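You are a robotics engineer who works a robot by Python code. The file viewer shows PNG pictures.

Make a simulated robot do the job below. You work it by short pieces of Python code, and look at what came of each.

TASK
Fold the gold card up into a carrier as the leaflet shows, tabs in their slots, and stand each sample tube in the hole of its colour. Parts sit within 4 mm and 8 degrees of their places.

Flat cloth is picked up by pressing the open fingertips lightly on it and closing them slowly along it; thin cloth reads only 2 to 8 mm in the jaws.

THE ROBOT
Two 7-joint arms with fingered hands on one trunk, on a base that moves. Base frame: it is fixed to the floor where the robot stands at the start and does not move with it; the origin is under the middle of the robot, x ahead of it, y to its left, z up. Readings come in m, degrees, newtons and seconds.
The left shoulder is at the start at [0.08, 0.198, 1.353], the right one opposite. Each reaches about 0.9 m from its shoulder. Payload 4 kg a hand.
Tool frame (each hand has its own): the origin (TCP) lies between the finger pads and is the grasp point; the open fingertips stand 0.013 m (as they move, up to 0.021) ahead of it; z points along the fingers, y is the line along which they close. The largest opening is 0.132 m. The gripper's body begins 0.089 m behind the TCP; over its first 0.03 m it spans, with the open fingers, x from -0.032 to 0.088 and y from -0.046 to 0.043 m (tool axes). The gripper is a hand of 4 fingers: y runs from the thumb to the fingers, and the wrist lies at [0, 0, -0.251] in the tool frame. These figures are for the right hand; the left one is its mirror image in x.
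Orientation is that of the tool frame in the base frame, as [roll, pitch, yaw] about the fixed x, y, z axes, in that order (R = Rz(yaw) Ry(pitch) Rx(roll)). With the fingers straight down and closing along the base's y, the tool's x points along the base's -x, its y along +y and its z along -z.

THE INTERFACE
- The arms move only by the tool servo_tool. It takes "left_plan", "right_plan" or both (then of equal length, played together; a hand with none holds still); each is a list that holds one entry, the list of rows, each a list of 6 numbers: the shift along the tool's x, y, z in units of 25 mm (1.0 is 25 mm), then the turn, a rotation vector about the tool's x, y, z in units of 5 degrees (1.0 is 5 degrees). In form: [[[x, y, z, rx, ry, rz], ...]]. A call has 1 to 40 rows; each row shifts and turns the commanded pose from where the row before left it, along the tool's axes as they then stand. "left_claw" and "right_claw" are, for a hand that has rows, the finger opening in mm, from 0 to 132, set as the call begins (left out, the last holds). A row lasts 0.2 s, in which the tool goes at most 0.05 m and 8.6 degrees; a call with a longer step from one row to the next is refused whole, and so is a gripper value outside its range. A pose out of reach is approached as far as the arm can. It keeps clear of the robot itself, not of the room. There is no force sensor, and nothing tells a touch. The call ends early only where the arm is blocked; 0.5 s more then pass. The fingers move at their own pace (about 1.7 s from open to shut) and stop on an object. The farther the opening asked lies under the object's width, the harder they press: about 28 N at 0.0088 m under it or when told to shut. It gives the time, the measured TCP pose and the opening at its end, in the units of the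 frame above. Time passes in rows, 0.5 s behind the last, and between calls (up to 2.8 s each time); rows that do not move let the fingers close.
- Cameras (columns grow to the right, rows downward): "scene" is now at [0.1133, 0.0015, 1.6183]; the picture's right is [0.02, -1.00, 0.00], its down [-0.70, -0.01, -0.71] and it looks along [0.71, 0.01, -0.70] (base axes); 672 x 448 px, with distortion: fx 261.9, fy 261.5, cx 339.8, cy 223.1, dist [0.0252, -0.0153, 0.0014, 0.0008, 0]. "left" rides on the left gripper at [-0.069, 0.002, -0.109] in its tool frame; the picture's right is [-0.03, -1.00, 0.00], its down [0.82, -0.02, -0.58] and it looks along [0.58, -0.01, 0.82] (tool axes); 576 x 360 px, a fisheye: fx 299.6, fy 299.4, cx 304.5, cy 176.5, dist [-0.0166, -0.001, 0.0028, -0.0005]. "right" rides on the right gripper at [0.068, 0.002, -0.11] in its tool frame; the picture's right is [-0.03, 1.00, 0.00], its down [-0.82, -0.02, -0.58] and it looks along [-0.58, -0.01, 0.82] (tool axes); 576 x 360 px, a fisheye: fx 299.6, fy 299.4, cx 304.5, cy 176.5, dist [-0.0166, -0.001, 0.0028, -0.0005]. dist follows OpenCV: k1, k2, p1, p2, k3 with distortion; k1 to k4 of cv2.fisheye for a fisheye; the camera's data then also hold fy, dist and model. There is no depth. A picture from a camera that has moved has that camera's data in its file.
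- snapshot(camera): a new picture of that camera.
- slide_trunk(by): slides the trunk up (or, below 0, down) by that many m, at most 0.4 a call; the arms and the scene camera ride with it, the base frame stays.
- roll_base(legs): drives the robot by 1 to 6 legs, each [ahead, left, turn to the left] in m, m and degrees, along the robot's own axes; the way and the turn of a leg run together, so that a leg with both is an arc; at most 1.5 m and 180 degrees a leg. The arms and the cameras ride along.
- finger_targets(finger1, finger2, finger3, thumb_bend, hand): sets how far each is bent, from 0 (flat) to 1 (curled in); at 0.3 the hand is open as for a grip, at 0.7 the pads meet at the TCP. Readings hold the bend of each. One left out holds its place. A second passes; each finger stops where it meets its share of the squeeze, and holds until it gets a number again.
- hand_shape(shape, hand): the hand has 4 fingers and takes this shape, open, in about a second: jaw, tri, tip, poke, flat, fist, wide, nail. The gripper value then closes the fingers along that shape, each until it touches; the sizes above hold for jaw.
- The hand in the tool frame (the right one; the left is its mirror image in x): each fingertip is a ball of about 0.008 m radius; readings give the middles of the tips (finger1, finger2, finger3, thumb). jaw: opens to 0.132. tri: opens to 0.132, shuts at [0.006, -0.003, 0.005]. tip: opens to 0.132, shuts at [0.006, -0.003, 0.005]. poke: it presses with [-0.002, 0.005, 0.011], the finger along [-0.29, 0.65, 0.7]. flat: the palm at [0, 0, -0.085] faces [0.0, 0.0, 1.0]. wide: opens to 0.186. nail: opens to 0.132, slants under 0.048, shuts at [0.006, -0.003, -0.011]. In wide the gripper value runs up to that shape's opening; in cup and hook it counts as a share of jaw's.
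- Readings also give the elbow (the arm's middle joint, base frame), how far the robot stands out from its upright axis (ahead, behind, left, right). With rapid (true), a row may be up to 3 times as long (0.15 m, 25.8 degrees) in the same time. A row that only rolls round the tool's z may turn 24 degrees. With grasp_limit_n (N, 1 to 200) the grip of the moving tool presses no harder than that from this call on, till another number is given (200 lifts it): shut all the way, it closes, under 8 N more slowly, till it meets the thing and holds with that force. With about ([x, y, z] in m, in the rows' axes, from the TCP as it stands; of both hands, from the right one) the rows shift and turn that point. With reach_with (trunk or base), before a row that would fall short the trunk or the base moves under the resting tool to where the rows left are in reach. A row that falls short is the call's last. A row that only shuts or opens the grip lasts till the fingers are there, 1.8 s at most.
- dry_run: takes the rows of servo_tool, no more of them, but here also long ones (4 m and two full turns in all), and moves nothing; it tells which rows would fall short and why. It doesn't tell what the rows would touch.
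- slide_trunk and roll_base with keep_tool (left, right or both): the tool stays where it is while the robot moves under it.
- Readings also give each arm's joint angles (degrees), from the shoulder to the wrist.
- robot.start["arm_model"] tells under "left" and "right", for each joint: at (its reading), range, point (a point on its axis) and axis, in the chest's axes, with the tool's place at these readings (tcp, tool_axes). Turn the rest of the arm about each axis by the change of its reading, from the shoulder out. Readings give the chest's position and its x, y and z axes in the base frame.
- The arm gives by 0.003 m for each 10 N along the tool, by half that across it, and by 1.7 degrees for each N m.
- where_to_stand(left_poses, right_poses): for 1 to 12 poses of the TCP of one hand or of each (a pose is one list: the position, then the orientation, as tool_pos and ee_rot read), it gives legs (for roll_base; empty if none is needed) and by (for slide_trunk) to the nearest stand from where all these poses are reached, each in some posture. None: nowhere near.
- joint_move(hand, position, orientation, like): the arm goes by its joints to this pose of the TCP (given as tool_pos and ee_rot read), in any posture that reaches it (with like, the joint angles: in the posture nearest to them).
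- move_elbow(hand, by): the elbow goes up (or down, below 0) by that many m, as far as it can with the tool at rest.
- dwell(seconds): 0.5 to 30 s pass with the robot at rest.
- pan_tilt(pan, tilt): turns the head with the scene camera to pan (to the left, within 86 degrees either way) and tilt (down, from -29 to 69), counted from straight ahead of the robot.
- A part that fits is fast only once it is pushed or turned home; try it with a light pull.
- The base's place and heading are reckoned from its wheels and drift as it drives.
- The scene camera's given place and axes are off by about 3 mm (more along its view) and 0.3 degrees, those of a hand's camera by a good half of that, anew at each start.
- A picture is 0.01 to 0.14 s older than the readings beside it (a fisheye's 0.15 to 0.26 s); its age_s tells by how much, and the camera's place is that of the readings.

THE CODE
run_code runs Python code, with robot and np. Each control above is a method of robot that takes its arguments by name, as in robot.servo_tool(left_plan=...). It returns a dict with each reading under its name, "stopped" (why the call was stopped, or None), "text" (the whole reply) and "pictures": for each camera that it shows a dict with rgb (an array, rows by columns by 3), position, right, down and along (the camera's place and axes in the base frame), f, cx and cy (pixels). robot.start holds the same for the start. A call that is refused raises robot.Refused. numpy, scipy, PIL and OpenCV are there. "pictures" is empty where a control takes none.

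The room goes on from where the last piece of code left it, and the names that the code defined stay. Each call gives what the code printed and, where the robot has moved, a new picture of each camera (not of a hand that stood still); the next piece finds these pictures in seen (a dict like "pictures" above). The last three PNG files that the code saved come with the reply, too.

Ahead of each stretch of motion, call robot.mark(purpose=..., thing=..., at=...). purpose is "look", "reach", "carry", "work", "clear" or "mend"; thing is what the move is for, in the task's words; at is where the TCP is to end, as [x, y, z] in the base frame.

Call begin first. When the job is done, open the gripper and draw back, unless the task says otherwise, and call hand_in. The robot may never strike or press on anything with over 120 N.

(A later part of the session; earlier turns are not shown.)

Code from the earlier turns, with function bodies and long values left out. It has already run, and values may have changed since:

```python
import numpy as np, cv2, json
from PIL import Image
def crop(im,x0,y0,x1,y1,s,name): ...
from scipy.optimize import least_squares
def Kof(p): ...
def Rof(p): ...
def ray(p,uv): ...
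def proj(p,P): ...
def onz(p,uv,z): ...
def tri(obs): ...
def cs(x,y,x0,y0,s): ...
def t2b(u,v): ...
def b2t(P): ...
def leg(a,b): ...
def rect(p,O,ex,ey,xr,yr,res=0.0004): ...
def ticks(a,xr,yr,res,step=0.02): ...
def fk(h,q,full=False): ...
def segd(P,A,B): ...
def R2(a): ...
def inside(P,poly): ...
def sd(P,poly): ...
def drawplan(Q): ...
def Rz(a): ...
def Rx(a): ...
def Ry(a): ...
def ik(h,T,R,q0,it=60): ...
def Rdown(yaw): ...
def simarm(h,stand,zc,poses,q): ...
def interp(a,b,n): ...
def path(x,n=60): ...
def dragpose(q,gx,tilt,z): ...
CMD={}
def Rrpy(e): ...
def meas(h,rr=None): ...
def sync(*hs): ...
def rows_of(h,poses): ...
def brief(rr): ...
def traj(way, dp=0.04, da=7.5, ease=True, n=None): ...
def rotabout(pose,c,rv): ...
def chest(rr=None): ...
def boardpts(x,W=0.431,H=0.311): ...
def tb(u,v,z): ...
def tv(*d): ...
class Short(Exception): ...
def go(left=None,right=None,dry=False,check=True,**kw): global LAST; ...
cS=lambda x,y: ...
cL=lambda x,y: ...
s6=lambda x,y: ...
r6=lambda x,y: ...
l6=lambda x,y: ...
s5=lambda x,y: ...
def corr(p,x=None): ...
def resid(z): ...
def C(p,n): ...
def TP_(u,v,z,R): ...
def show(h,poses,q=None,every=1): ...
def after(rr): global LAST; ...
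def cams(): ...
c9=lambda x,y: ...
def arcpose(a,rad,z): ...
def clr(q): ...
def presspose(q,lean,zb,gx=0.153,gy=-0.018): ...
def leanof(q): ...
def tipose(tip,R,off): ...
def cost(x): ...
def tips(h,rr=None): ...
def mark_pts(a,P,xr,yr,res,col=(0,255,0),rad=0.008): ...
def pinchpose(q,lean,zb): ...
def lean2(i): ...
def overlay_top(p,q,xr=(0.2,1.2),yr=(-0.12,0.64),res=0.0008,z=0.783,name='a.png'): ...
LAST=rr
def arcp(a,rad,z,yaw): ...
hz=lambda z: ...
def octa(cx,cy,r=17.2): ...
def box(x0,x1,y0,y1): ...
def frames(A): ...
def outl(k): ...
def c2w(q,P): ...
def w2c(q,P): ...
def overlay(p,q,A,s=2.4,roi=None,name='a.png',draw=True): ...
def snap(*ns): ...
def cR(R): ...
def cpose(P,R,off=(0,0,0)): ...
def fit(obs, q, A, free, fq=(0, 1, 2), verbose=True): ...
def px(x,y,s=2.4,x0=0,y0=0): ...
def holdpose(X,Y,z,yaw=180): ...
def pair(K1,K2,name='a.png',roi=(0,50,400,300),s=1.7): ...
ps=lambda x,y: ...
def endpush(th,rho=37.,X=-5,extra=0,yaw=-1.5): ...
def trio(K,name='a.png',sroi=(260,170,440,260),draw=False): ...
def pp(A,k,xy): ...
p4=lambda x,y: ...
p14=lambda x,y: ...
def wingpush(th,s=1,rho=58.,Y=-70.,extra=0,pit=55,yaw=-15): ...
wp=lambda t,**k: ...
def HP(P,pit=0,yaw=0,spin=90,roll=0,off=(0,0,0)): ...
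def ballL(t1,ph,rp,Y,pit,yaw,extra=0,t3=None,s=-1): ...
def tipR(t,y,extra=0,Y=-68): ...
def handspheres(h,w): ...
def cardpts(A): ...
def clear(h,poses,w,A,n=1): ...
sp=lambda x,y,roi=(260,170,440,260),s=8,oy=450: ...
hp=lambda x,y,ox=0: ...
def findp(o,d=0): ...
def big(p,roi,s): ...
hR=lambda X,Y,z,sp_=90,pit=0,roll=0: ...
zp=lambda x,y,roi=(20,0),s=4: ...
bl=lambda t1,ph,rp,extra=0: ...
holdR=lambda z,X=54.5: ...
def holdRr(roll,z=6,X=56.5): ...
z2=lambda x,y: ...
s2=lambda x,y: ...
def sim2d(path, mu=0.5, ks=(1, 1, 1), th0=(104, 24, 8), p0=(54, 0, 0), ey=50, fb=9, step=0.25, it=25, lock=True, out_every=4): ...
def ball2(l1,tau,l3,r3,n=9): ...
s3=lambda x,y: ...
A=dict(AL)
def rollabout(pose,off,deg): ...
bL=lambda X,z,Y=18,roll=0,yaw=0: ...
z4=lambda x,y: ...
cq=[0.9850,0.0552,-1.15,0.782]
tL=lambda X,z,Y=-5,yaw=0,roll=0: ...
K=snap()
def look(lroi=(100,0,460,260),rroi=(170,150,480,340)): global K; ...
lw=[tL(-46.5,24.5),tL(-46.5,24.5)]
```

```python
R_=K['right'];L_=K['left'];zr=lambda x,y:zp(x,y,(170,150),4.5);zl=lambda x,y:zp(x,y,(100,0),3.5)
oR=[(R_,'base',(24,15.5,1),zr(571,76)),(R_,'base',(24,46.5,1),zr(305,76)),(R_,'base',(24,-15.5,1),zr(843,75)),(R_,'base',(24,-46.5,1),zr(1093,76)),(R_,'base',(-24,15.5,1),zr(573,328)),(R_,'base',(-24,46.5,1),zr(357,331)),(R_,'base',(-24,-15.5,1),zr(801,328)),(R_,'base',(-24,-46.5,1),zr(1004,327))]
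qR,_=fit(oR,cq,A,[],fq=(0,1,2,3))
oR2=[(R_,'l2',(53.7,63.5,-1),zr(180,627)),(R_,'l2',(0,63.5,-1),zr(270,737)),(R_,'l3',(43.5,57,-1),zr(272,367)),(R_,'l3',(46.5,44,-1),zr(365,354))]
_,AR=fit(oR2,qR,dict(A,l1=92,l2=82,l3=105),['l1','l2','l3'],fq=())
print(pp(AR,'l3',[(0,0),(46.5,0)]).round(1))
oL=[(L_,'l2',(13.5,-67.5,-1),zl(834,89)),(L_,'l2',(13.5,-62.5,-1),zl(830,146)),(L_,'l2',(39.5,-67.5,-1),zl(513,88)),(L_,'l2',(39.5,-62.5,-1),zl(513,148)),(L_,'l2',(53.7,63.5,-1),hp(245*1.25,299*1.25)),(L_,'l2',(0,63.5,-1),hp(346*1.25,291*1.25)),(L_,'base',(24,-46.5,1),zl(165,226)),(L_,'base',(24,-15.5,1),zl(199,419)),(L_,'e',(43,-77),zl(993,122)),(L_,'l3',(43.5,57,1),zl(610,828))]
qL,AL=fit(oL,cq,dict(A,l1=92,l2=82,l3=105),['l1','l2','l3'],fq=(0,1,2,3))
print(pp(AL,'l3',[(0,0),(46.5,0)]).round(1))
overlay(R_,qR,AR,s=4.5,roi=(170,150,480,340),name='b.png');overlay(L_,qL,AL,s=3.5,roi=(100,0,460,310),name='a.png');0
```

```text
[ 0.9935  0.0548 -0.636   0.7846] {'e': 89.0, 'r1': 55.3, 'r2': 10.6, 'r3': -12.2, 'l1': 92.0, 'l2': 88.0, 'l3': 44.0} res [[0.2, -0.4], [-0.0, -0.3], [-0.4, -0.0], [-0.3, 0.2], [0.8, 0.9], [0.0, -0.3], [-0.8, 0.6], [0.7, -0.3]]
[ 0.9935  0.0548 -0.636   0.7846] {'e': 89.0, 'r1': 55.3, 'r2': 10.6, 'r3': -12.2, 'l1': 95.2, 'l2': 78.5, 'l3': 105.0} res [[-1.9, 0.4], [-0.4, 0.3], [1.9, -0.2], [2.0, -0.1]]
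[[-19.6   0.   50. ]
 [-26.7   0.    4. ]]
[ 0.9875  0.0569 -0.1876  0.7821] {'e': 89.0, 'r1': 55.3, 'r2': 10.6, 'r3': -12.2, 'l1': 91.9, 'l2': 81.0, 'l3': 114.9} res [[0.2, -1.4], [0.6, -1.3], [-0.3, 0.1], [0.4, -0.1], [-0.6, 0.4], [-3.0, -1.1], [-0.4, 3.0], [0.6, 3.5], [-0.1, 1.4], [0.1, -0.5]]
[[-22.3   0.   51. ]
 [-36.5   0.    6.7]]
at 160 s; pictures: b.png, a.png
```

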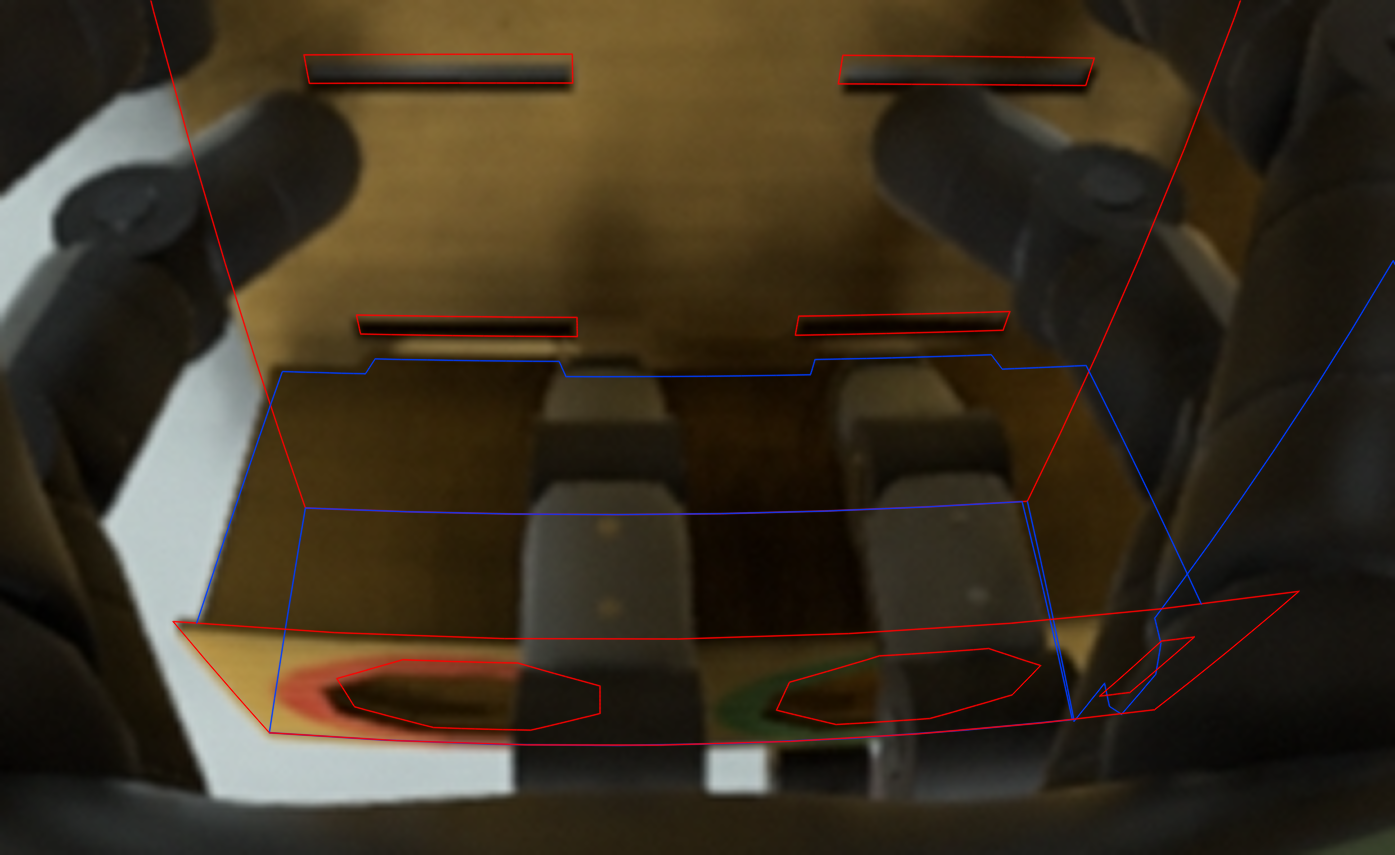

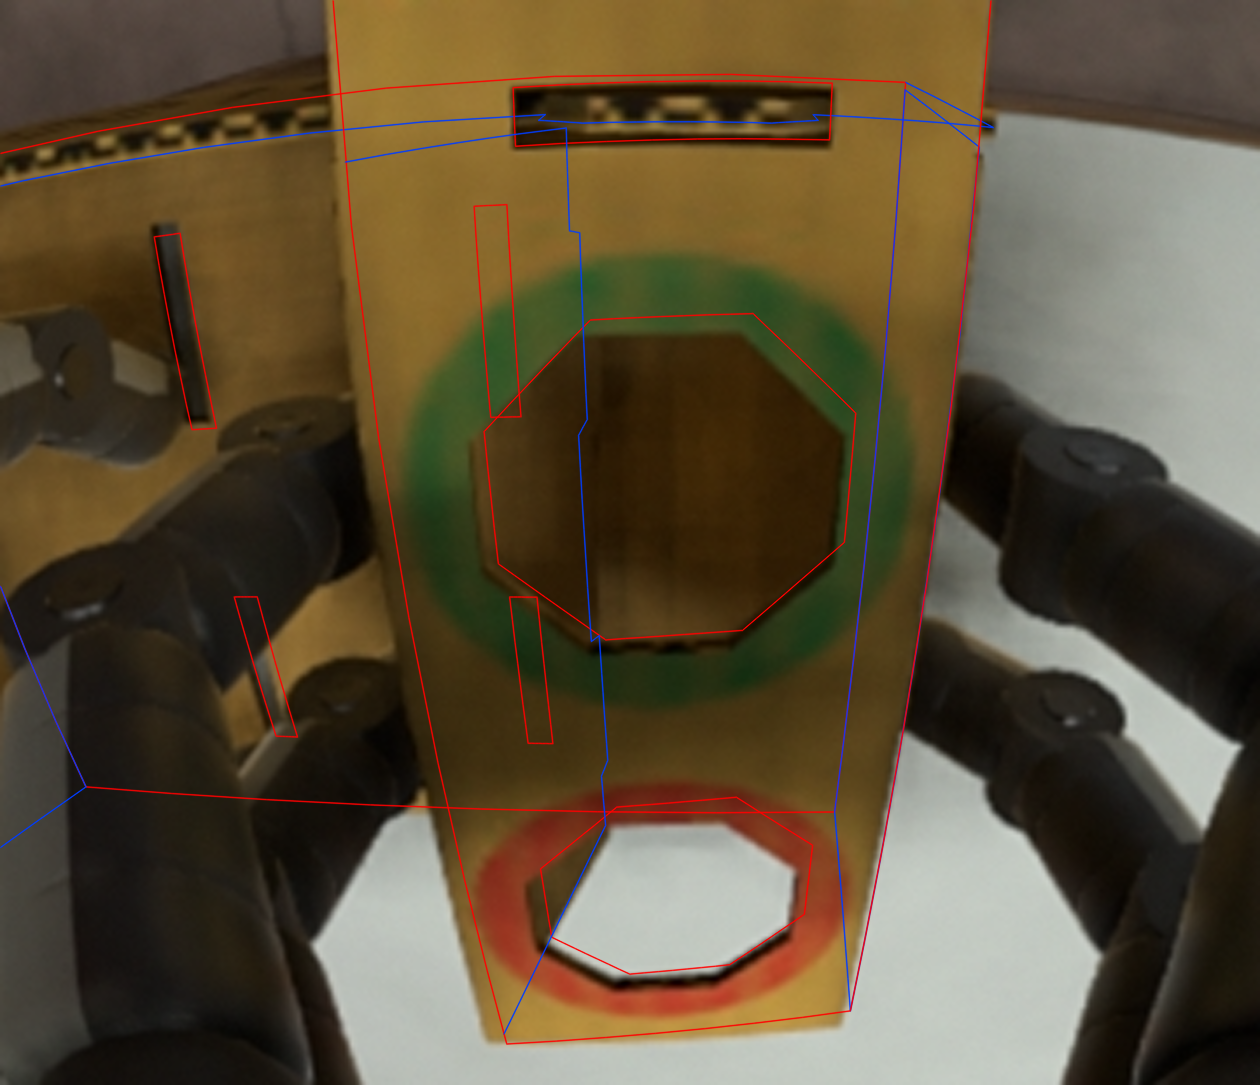

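```python
T,R=meas('left');W=T+np.array(LAST['left_fingertips'])@R.T
print('ball in right cam',((proj(R_,W)-[170,150]+.5)*4.5).round(0).tolist(), 'dist',np.linalg.norm(W-R_['position'],axis=1).round(3), w2c(qR,np.array(R_['position'])).round(0), w2c(qR,W).round(1).tolist())
print('slot',((proj(R_,c2w(qR,[(-24,15,1),(-30,15,1),(-37,15,6),(-37,15,1)]))-[170,150]+.5)*4.5).round(0).tolist())
def enh(a,g=0.55): return (255*(a/255.)**g).astype(np.uint8)
Image.fromarray(enh(big(R_,(200,195,440,325),6))).save('b.png')
Image.fromarray(enh(big(L_,(170,60,400,310),5))).save('a.png')
```

```text
ball in right cam [[863.0, 465.0], [600.0, 472.0], [597.0, 657.0], [810.0, 648.0]] dist [0.187 0.184 0.235 0.237] [126.  12. 116.] [[-30.8, -23.7, 19.4], [-31.4, 12.3, 19.4], [-89.6, 12.7, 21.6], [-88.6, -23.7, 21.1]]
slot [[581.0, 333.0], [581.0, 358.0], [581.0, 414.0], [582.0, 386.0]]
at 160 s; pictures: b.png, a.png
```

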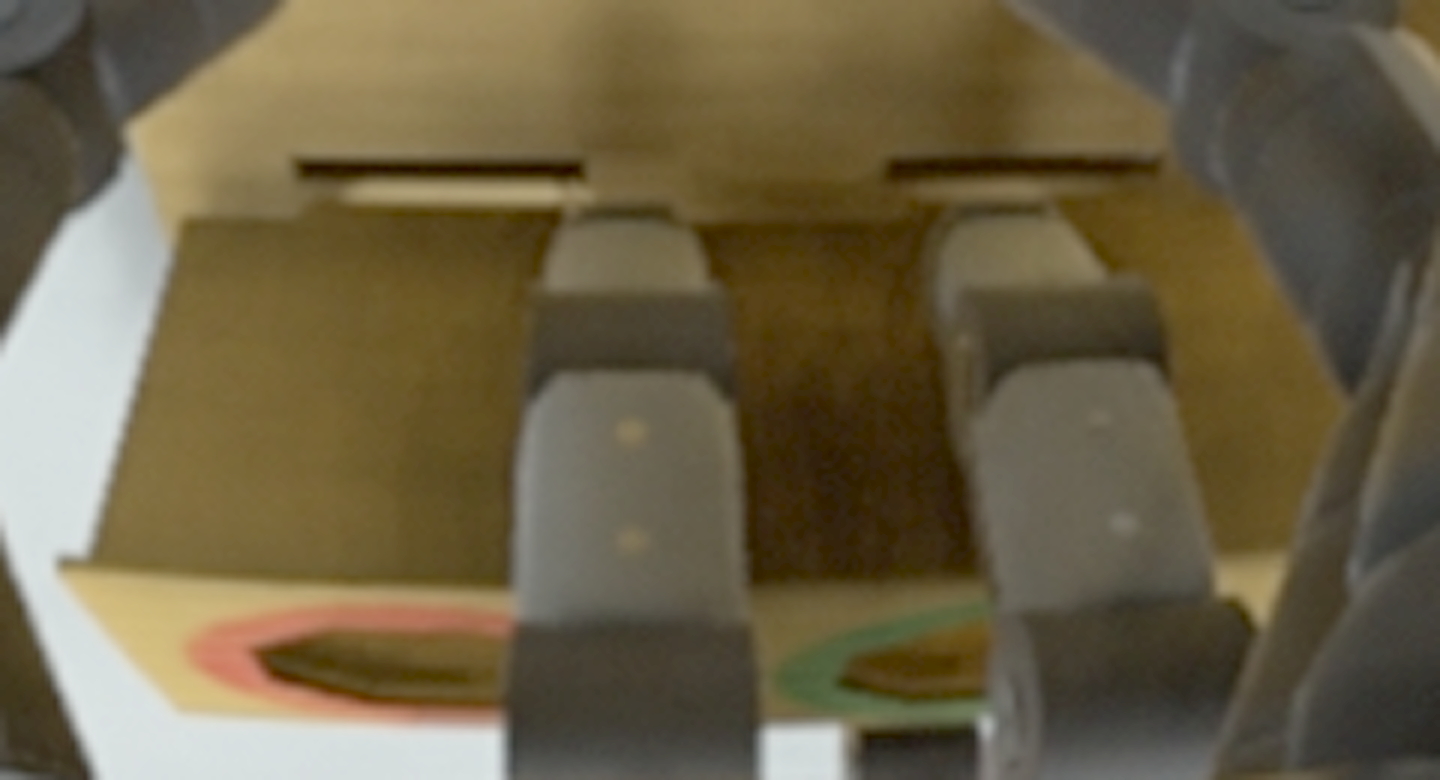

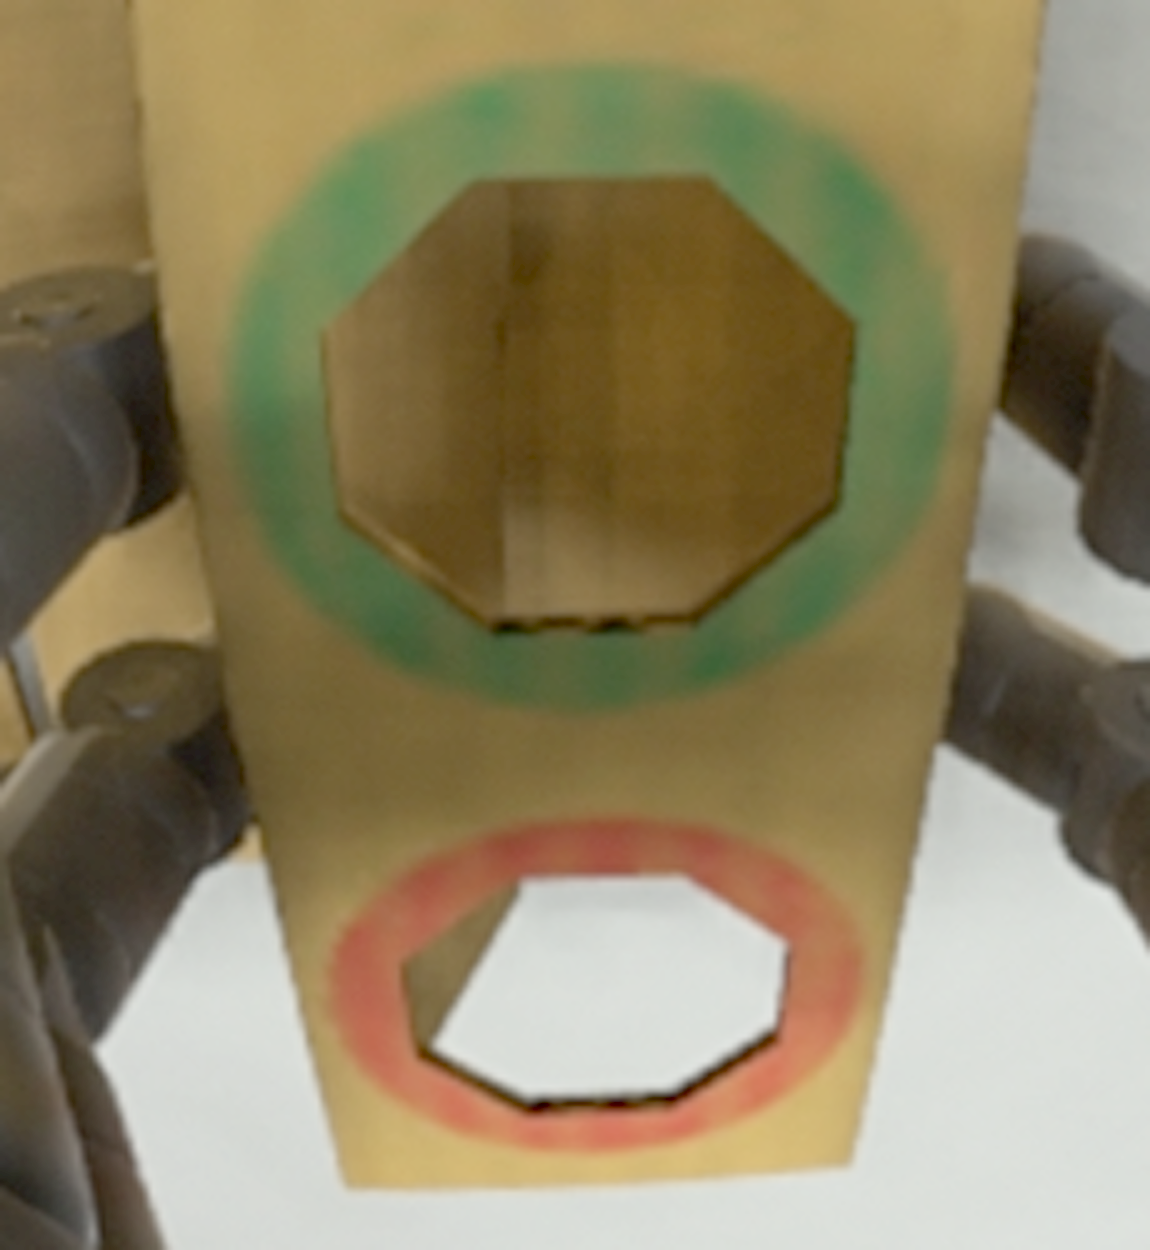

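```python
rr=robot.snapshot(camera='left');print(rr['text'][:900])
look()
Image.fromarray(enh(big(K['right'],(200,195,440,325),6))).save('b.png')
```

```text
taken
left [[-22.1, -24.2, 22.0], [-23.0, 11.8, 22.1], [-81.2, 11.7, 24.2], [-79.8, -24.7, 23.7]]
right [[68.3, -24.6, 10.4], [32.3, -25.5, 16.0], [28.9, 46.2, 14.8], [66.2, 48.1, 10.3]]
at 160 s; pictures: a.png, b.png
```

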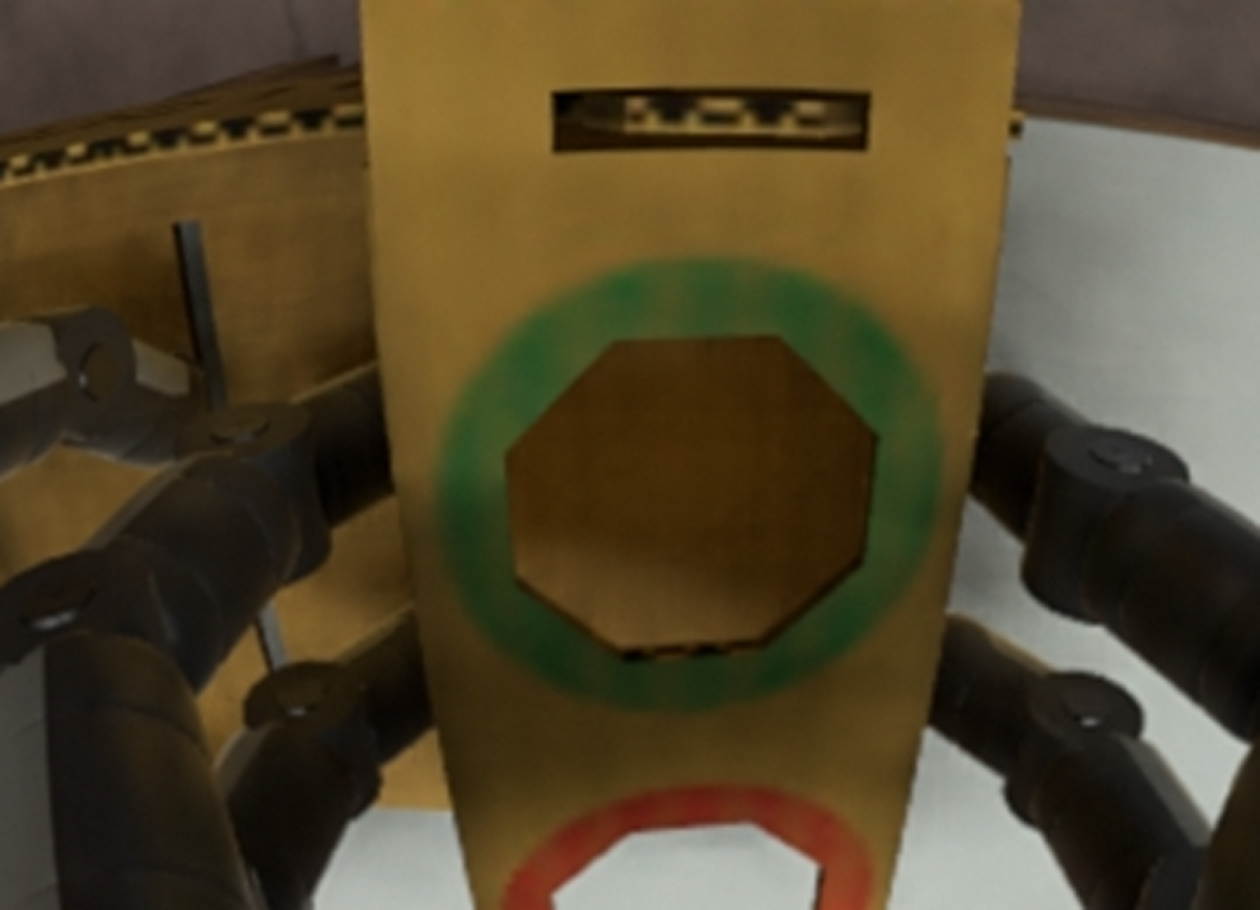

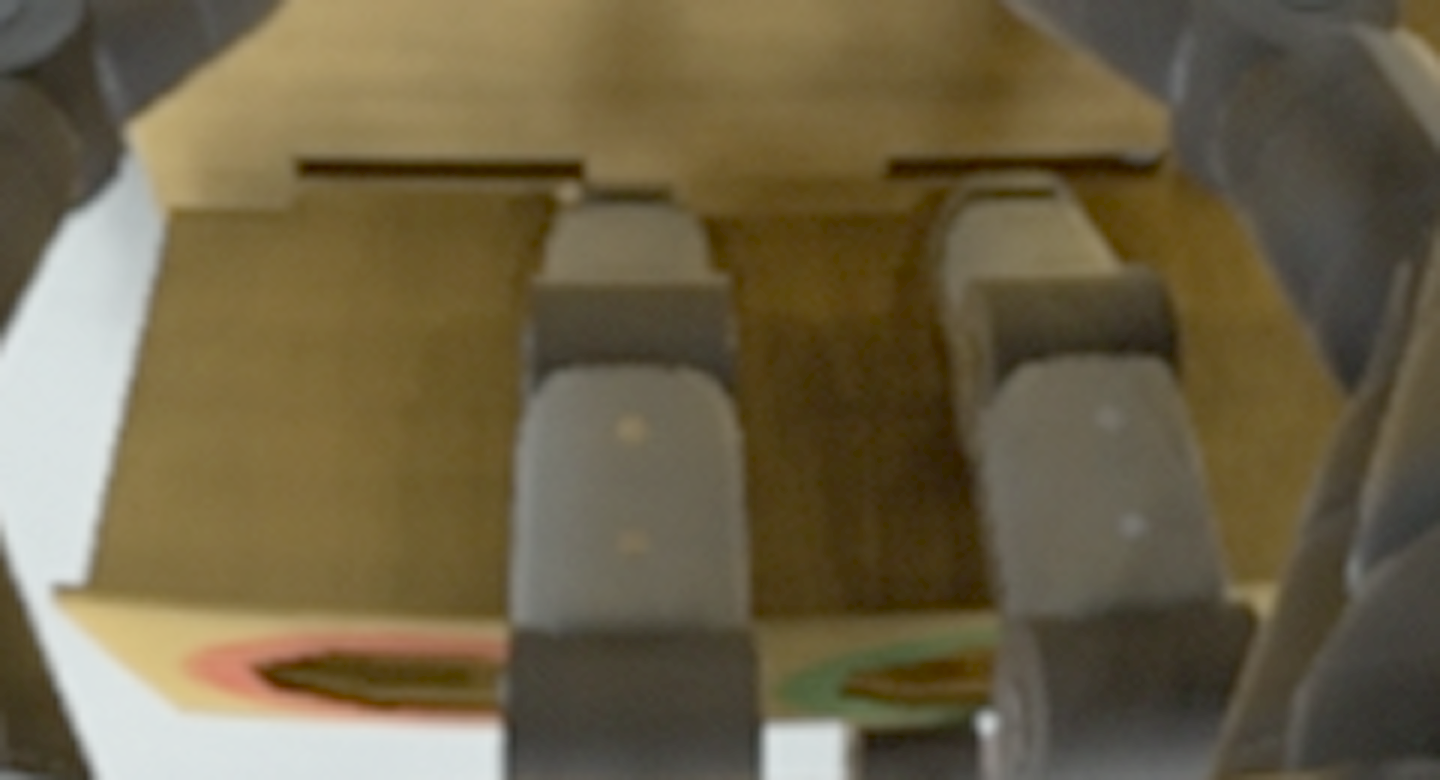

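```python
LAST=robot.dwell(seconds=0.5);brief(LAST);print(LAST['left_fingertips'])
look()
R_=K['right'];L_=K['left'];z6=lambda x,y:zp(x,y,(200,195),6)
oR=[(R_,'base',(24,15.5,1),zr(571,76)),(R_,'base',(24,46.5,1),zr(305,76)),(R_,'base',(24,-15.5,1),zr(843,75)),(R_,'base',(24,-46.5,1),zr(1093,76)),(R_,'base',(-24,15.5,1),z6(584,168)),(R_,'base',(-24,46.5,1),z6(297,169)),(R_,'base',(-24,-15.5,1),z6(888,168)),(R_,'base',(-24,-46.5,1),z6(1160,165))]
qR,_=fit(oR,cq,A,[],fq=(0,1,2,3))
def side(p,q,uv,l1):  # deck tilt from the far top corner, for a given wall angle
    f=least_squares(lambda x:proj(p,c2w(q,pp(dict(l1=l1,l2=x[0]),'l2',(53.7,63.5,-1))))[0][1]-uv[1],[85]);return 180-l1-f.x[0]
print('tau closed',side(R_,qR,zr(195,590),88.5),'now',side(R_,qR,z6(55,597),92))
for l1 in(90,92):
  for t0 in (0,):
    tau=side(R_,qR,z6(55,597),l1)-t0
    f=least_squares(lambda x:proj(R_,c2w(qR,pp(dict(l1=l1,l2=180-l1-tau,l3=x[0]),'l3',(46.5,30,-1))))[0][1]-z6(430,192)[1],[95])
    print(l1,tau,f.x,pp(dict(l1=l1,l2=180-l1-tau,l3=f.x[0]),'l3',[(0,0),(46.5,0)]).round(1).tolist())
oL=[(L_,'l2',(13.5,-67.5,-1),zl(869,91)),(L_,'l2',(13.5,-62.5,-1),zl(867,149)),(L_,'l2',(39.5,-67.5,-1),zl(552,91)),(L_,'l2',(39.5,-62.5,-1),zl(554,152)),(L_,'base',(24,-46.5,1),zl(186,224)),(L_,'e',(43,-77),zl(1021,125)),(L_,'l2',(26.7,-29.5,-1),zl(692,495)),(L_,'l3',(0,-62.5,-1),zl(366,163))]
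qL,AL=fit(oL,cq,dict(A,l1=92,l2=82,l3=97),['l1','l2'],fq=(0,1,2))
```

```text
t 160.3 stopped None
  left pos [ 1.3283 -0.6226  0.8103] err mm [-4.2  1.  -1.2] deg [-0.   0.1  0.3] w 0.047 q [-34.8, 7.8, 38.8, 58.7, 130.4, 133.7, 74.0]
  right pos [ 1.4248 -0.6542  0.8003] err mm [2.2 2.3 9.5] deg [-0.8 -0.7  0.3] w 0.0555 q [1.1, -13.6, 56.4, 61.4, 139.9, 132.1, -48.3]
[[-0.0178, 0.03, 0.0039], [0.0177, 0.03, 0.0042], [0.0183, -0.0304, 0.0048], [-0.0188, -0.0301, 0.0041]]
left [[-20.6, -23.7, 24.4], [-20.8, 11.8, 24.0], [-81.2, 12.1, 23.5], [-80.7, -25.0, 24.3]]
right [[68.3, -23.8, 10.6], [32.3, -25.7, 16.5], [29.2, 46.0, 15.2], [65.3, 48.1, 10.2]]
[ 0.9934  0.0549 -0.7326  0.7857] {'e': 89.0, 'r1': 55.3, 'r2': 10.6, 'r3': -12.2, 'l1': 92.0, 'l2': 88.0, 'l3': 44.0} res [[0.4, -0.5], [0.1, -0.3], [-0.3, -0.2], [-0.4, 0.0], [0.8, 0.9], [-0.2, 0.3], [-0.9, 0.5], [0.4, -0.2]]
tau closed -2.398593152581853 now 7.7719041919722684
90 7.022751947734449 [97.3005] [[-23.7, 0.0, 50.9], [-23.9, 0.0, 4.4]]
92 7.7719041919722684 [98.7629] [[-22.2, 0.0, 51.5], [-23.1, 0.0, 5.0]]
[ 0.9856  0.0574 -1.0522  0.782 ] {'e': 89.0, 'r1': 55.3, 'r2': 10.6, 'r3': -12.2, 'l1': 92.9, 'l2': 73.8, 'l3': 97.0} res [[-0.6, 0.1], [-1.2, -0.5], [0.6, -0.2], [0.2, -0.5], [1.9, -0.5], [-0.9, 2.9], [2.6, -0.1], [-0.2, 0.3]]
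at 161 s; pictures: scene, a.png, b.png
```

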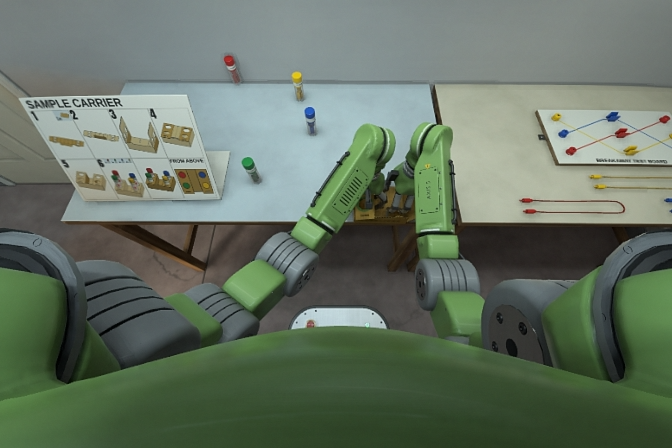

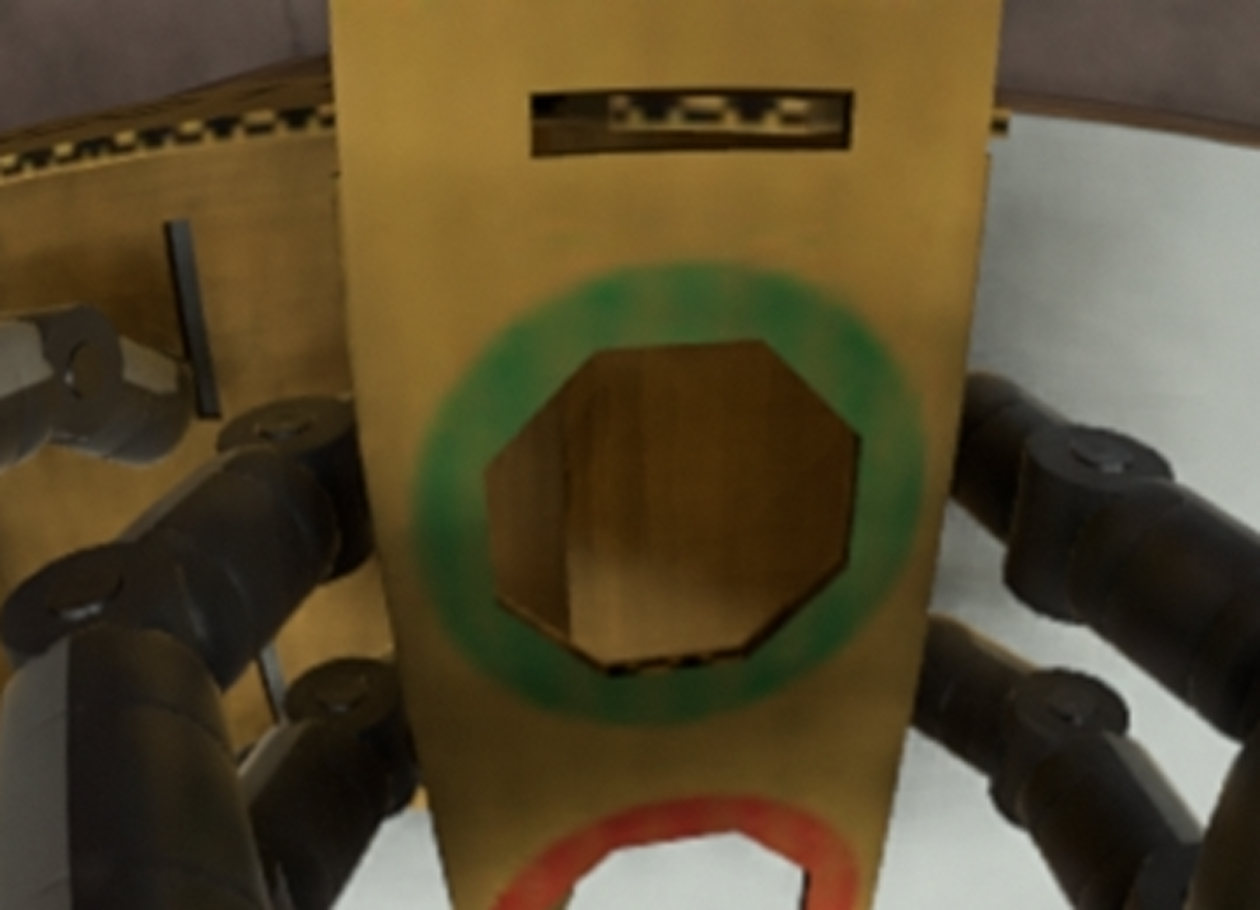

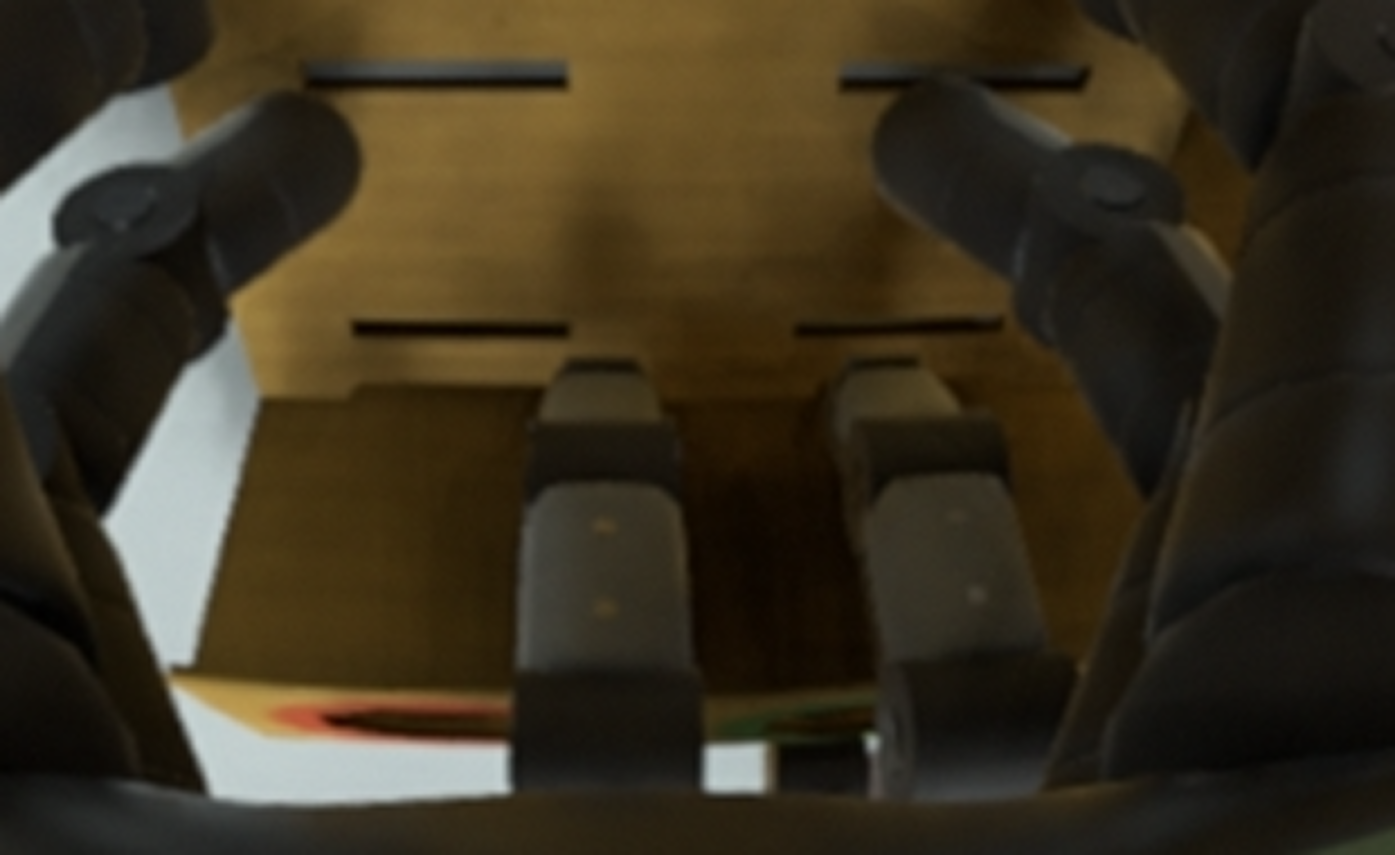

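```python
rr=robot.finger_targets(finger1=0.565,finger2=0.565,finger3=0.555,thumb_bend=0.555,hand='left');LAST=rr;brief(rr);print(rr['left_fingertips'],rr['left_bend'])
look()
```

```text
t 161.9 stopped None
  left pos [ 1.3304 -0.6253  0.8114] err mm [-2.1 -1.7 -0.1] deg [-0.1  0.2  0.1] w 0.0465 q [-34.9, 8.0, 38.8, 58.6, 130.4, 133.8, 74.0]
  right pos [ 1.4248 -0.6541  0.8001] err mm [2.2 2.4 9.3] deg [-0.5 -0.5  0.3] w 0.0558 q [1.1, -13.6, 56.3, 61.5, 140.1, 132.0, -48.2]
[[-0.0186, 0.0285, 0.0059], [0.0181, 0.0284, 0.0062], [0.018, -0.0334, 0.0056], [-0.0188, -0.0337, 0.0065]] [0.58, 0.58, 0.54, 0.56]
left [[-19.0, -26.0, 23.5], [-19.2, 10.7, 23.1], [-81.0, 10.5, 23.8], [-81.2, -26.3, 23.0]]
right [[68.2, -23.7, 10.2], [32.3, -25.6, 16.2], [29.1, 46.1, 15.2], [65.2, 48.2, 10.1]]
at 162 s; pictures: scene, left, a.png, b.png
```

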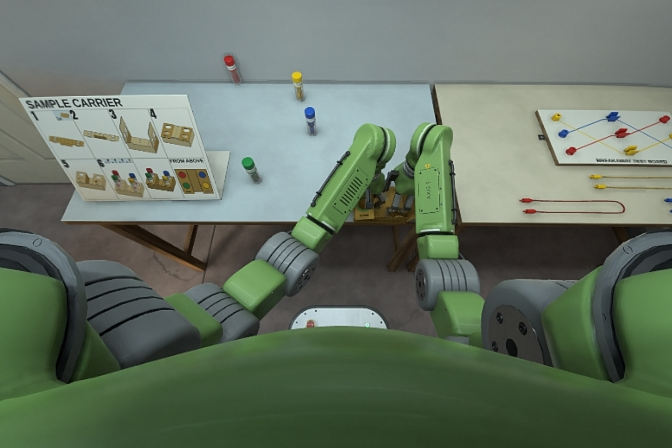

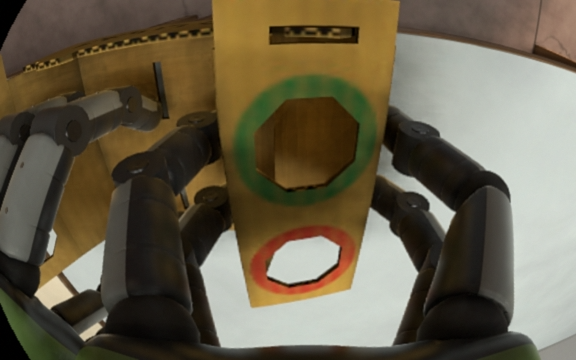

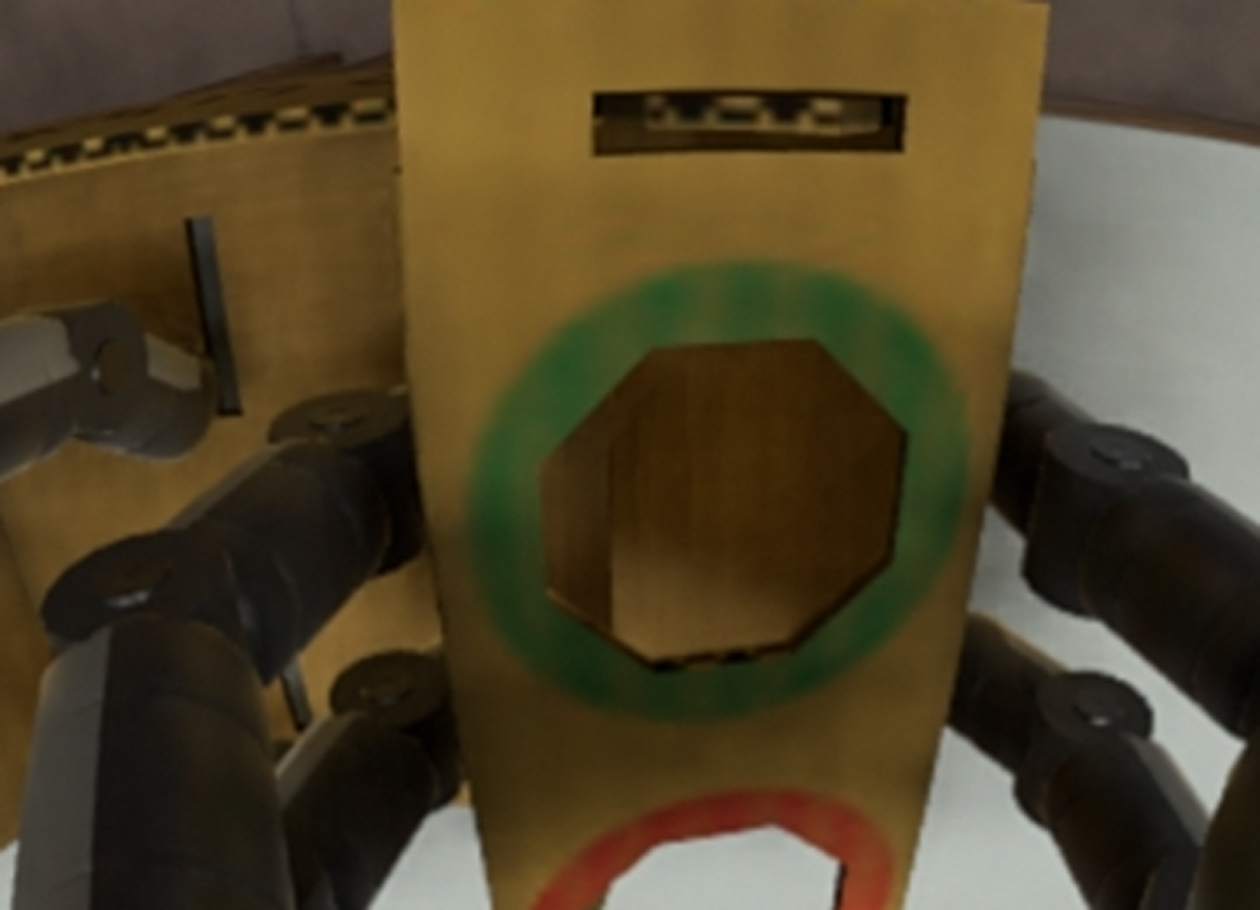

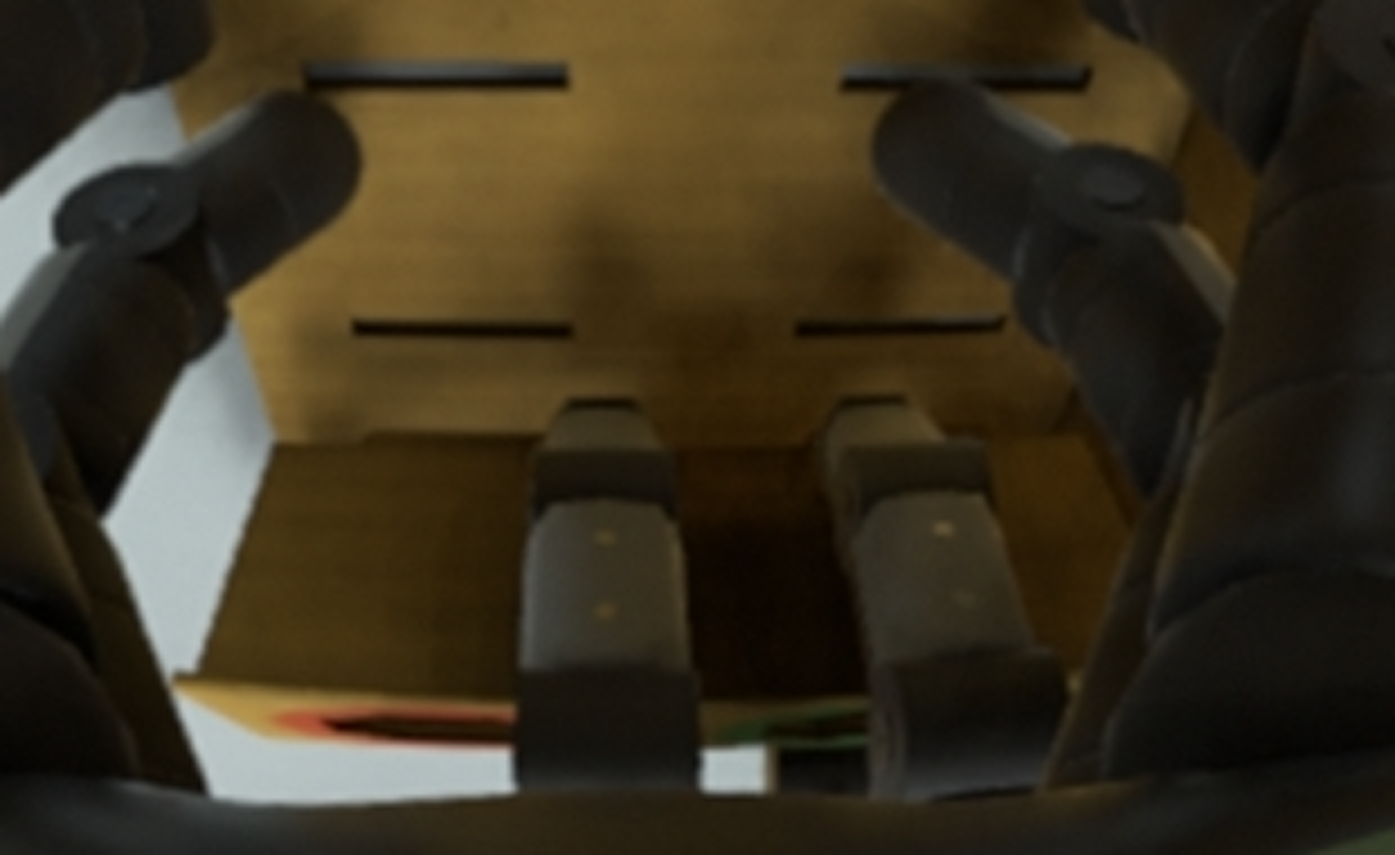

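```python
cq=[0.9865,0.0560,-0.9,0.782]; A.update(l1=89.5,l2=75.5,l3=115)
def hh(PR,wR,PLs,wL):
    out=[];wR=np.broadcast_to(wR,len(PR));wL=np.broadcast_to(wL,len(PR))
    PLs=list(PLs)+[PLs[-1]]*(len(PR)-len(PLs))
    for i,((T,R),(T2,R2)) in enumerate(zip(PR,PLs)):
        S1,n1=handspheres('right',wR[i]);S2,n2=handspheres('left',wL[i])
        a=T*1000+S1[:,:3]@R.T;b=T2*1000+S2[:,:3]@R2.T
        d=np.linalg.norm(a[:,None]-b[None],axis=2)-S1[:,3:4]-S2[:,3][None];j,k=np.unravel_index(d.argmin(),d.shape);out.append('%d:%s/%s %.0f'%(i,n1[j],n2[k],d[j,k]))
    print(' | '.join(out))
tR=lambda X,Y,z,roll,spin=180: HP([X,Y,z],0,0,spin,roll)
pR=lambda X,z,Y=55,roll=30: HP([X,Y,z],0,0,180,roll,off=(0.018,0.058,0.005))
print(w2c(cq,CMD['right'][0]),w2c(cq,meas('right')[0]),w2c(cq,pR(-33,73)[0]))
rw=[tR(45.5,10,19,9),tR(44,18,31,7.5),tR(43,48,43,8),tR(39,80,59,12),tR(28,104,78,19),tR(4,113,92,26),tR(-27,113,95,30),pR(-33,76),pR(-33,68)]
ws=np.clip(56+15.6*np.arange(1,len(rw)+1),0,100)
clear('right',rw,ws,A,2);hh(rw,ws,[meas('left')],47)
go(right=rw+[pR(-33,53)],dry=True);show('right',rw,every=2);0
```

```text
[47.1006  7.026   8.8423] [47.934  10.2235 18.1   ] [-46.0885 113.      86.3301]
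0:cam/r3 -11,th.0/base 2 | 1:cam/r3 1,f1.0/base 15 | 2:cam/r3 7,f1.0/r1 25 | 3:cam/r3 21,f2.0/l3 37 | 4:f2.0/l3 32,cam/r3 43 | 5:f2.0/l2 30,f2.1/l3 35 | 6:f1.0/l2 17,f1.1/l3 22 | 7:f1.0/l2 10,f1.1/l3 14 | 8:f1.0/l2 2,f1.2/l3 10
0:brk/palm 11 | 1:wrist/wrist 8 | 2:f2.5/f2.8 15 | 3:f2.2/f2.8 9 | 4:f2.0/f2.8 19 | 5:f2.4/palm 21 | 6:f2.8/brk 19 | 7:f2.9/brk 12 | 8:f2.9/brk 17
every row is in reach
right fingertips at the last pose, as now bent (base frame): [[1.382, -0.556, 0.834], [1.355, -0.541, 0.852], [1.388, -0.477, 0.852], [1.415, -0.492, 0.834]]
[1.032 0.065 0.801] [  1. -14.  56.  62. 141. 132. -46.] 0.0001 [ 1.07 -0.24  1.01] [1.07 0.06 1.05]
[1.03  0.103 0.825] [  0.  -5.  55.  55. 139. 134. -46.] 0.0 [ 1.06 -0.2   1.03] [1.07 0.1  1.07]
[1.016 0.16  0.86 ] [  4.  11.  48.  47. 150. 134. -47.] 0.0 [ 1.08 -0.14  1.05] [1.1  0.16 1.1 ]
[0.961 0.169 0.877] [  3.  16.  40.  51. 163. 132. -42.] 0.0 [ 1.07 -0.14  1.04] [1.09 0.17 1.09]
[0.942 0.17  0.863] [  1.  19.  28.  59. 163. 132. -39.] 0.0002 [ 1.07 -0.13  1.03] [1.07 0.17 1.08]
at 162 s; pictures: scene
```

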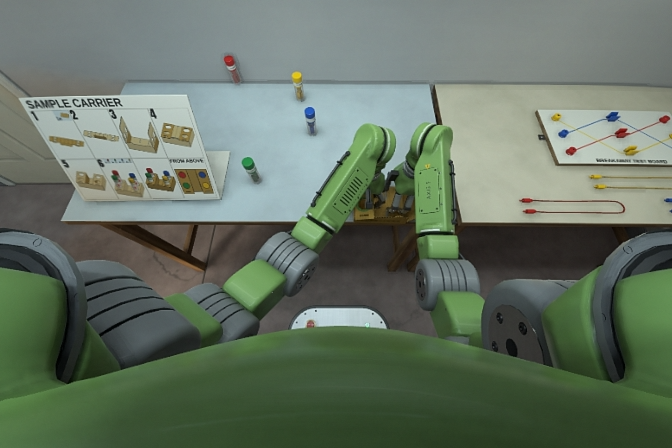

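```python
pR=lambda X,z,Y=55,roll=27: HP([X,Y,z],0,0,180,roll,off=(0.018,0.058,0.005))
rw=[tR(46,9,19,9),tR(45,18,30,8.5),tR(45,48,43,8.5),tR(42,80,59,12),tR(30,104,78,18),tR(5,114,91,24),tR(-27,115,93,27),pR(-33,76,56),pR(-33,67),pR(-33,62)]
hh(rw,np.clip(56+15.6*np.arange(1,len(rw)+1),0,100),[meas('left')],47)
robot.mark(purpose='work',thing='left deck of the gold card (press it down)',at=list(map(float,pR(-33,53)[0])))
go(right=rw,right_claw=100)
look(rroi=(250,60,576,300))
```

```text
0:brk/palm 12 | 1:wrist/wrist 13 | 2:f2.5/f2.8 17 | 3:f2.2/f2.8 11 | 4:f2.0/f2.8 20 | 5:f2.4/palm 23 | 6:f2.8/brk 19 | 7:f2.9/brk 11 | 8:f2.10/brk 17 | 9:f2.10/brk 19
t 164.4 stopped None
  left pos [ 1.3319 -0.6243  0.8101] err mm [-0.6 -0.7 -1.4] deg [-0.2  0.2  0.1] w 0.0537 q [-35.0, 7.7, 39.0, 59.0, 130.4, 133.9, 74.1]
  right pos [ 1.3869 -0.5185  0.8566] err mm [-1.7  0.6 -0. ] deg [0.  0.4 0.4] w 0.1002 q [-0.8, 14.4, 41.0, 48.4, 162.6, 127.2, -37.4]
NOTE ["right joints allow a turn about the tool's z of: [210.0, -130.0]"]
left [[-15.2, -24.5, 23.3], [-15.0, 11.5, 21.4], [-81.0, 11.5, 23.2], [-84.9, -25.5, 23.5]]
right [[-34.5, 54.5, 61.9], [-65.8, 54.1, 78.1], [-67.6, 171.4, 77.0], [-34.9, 170.5, 61.2]]
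at 164 s; pictures: scene, right, left, a.png, b.png
```

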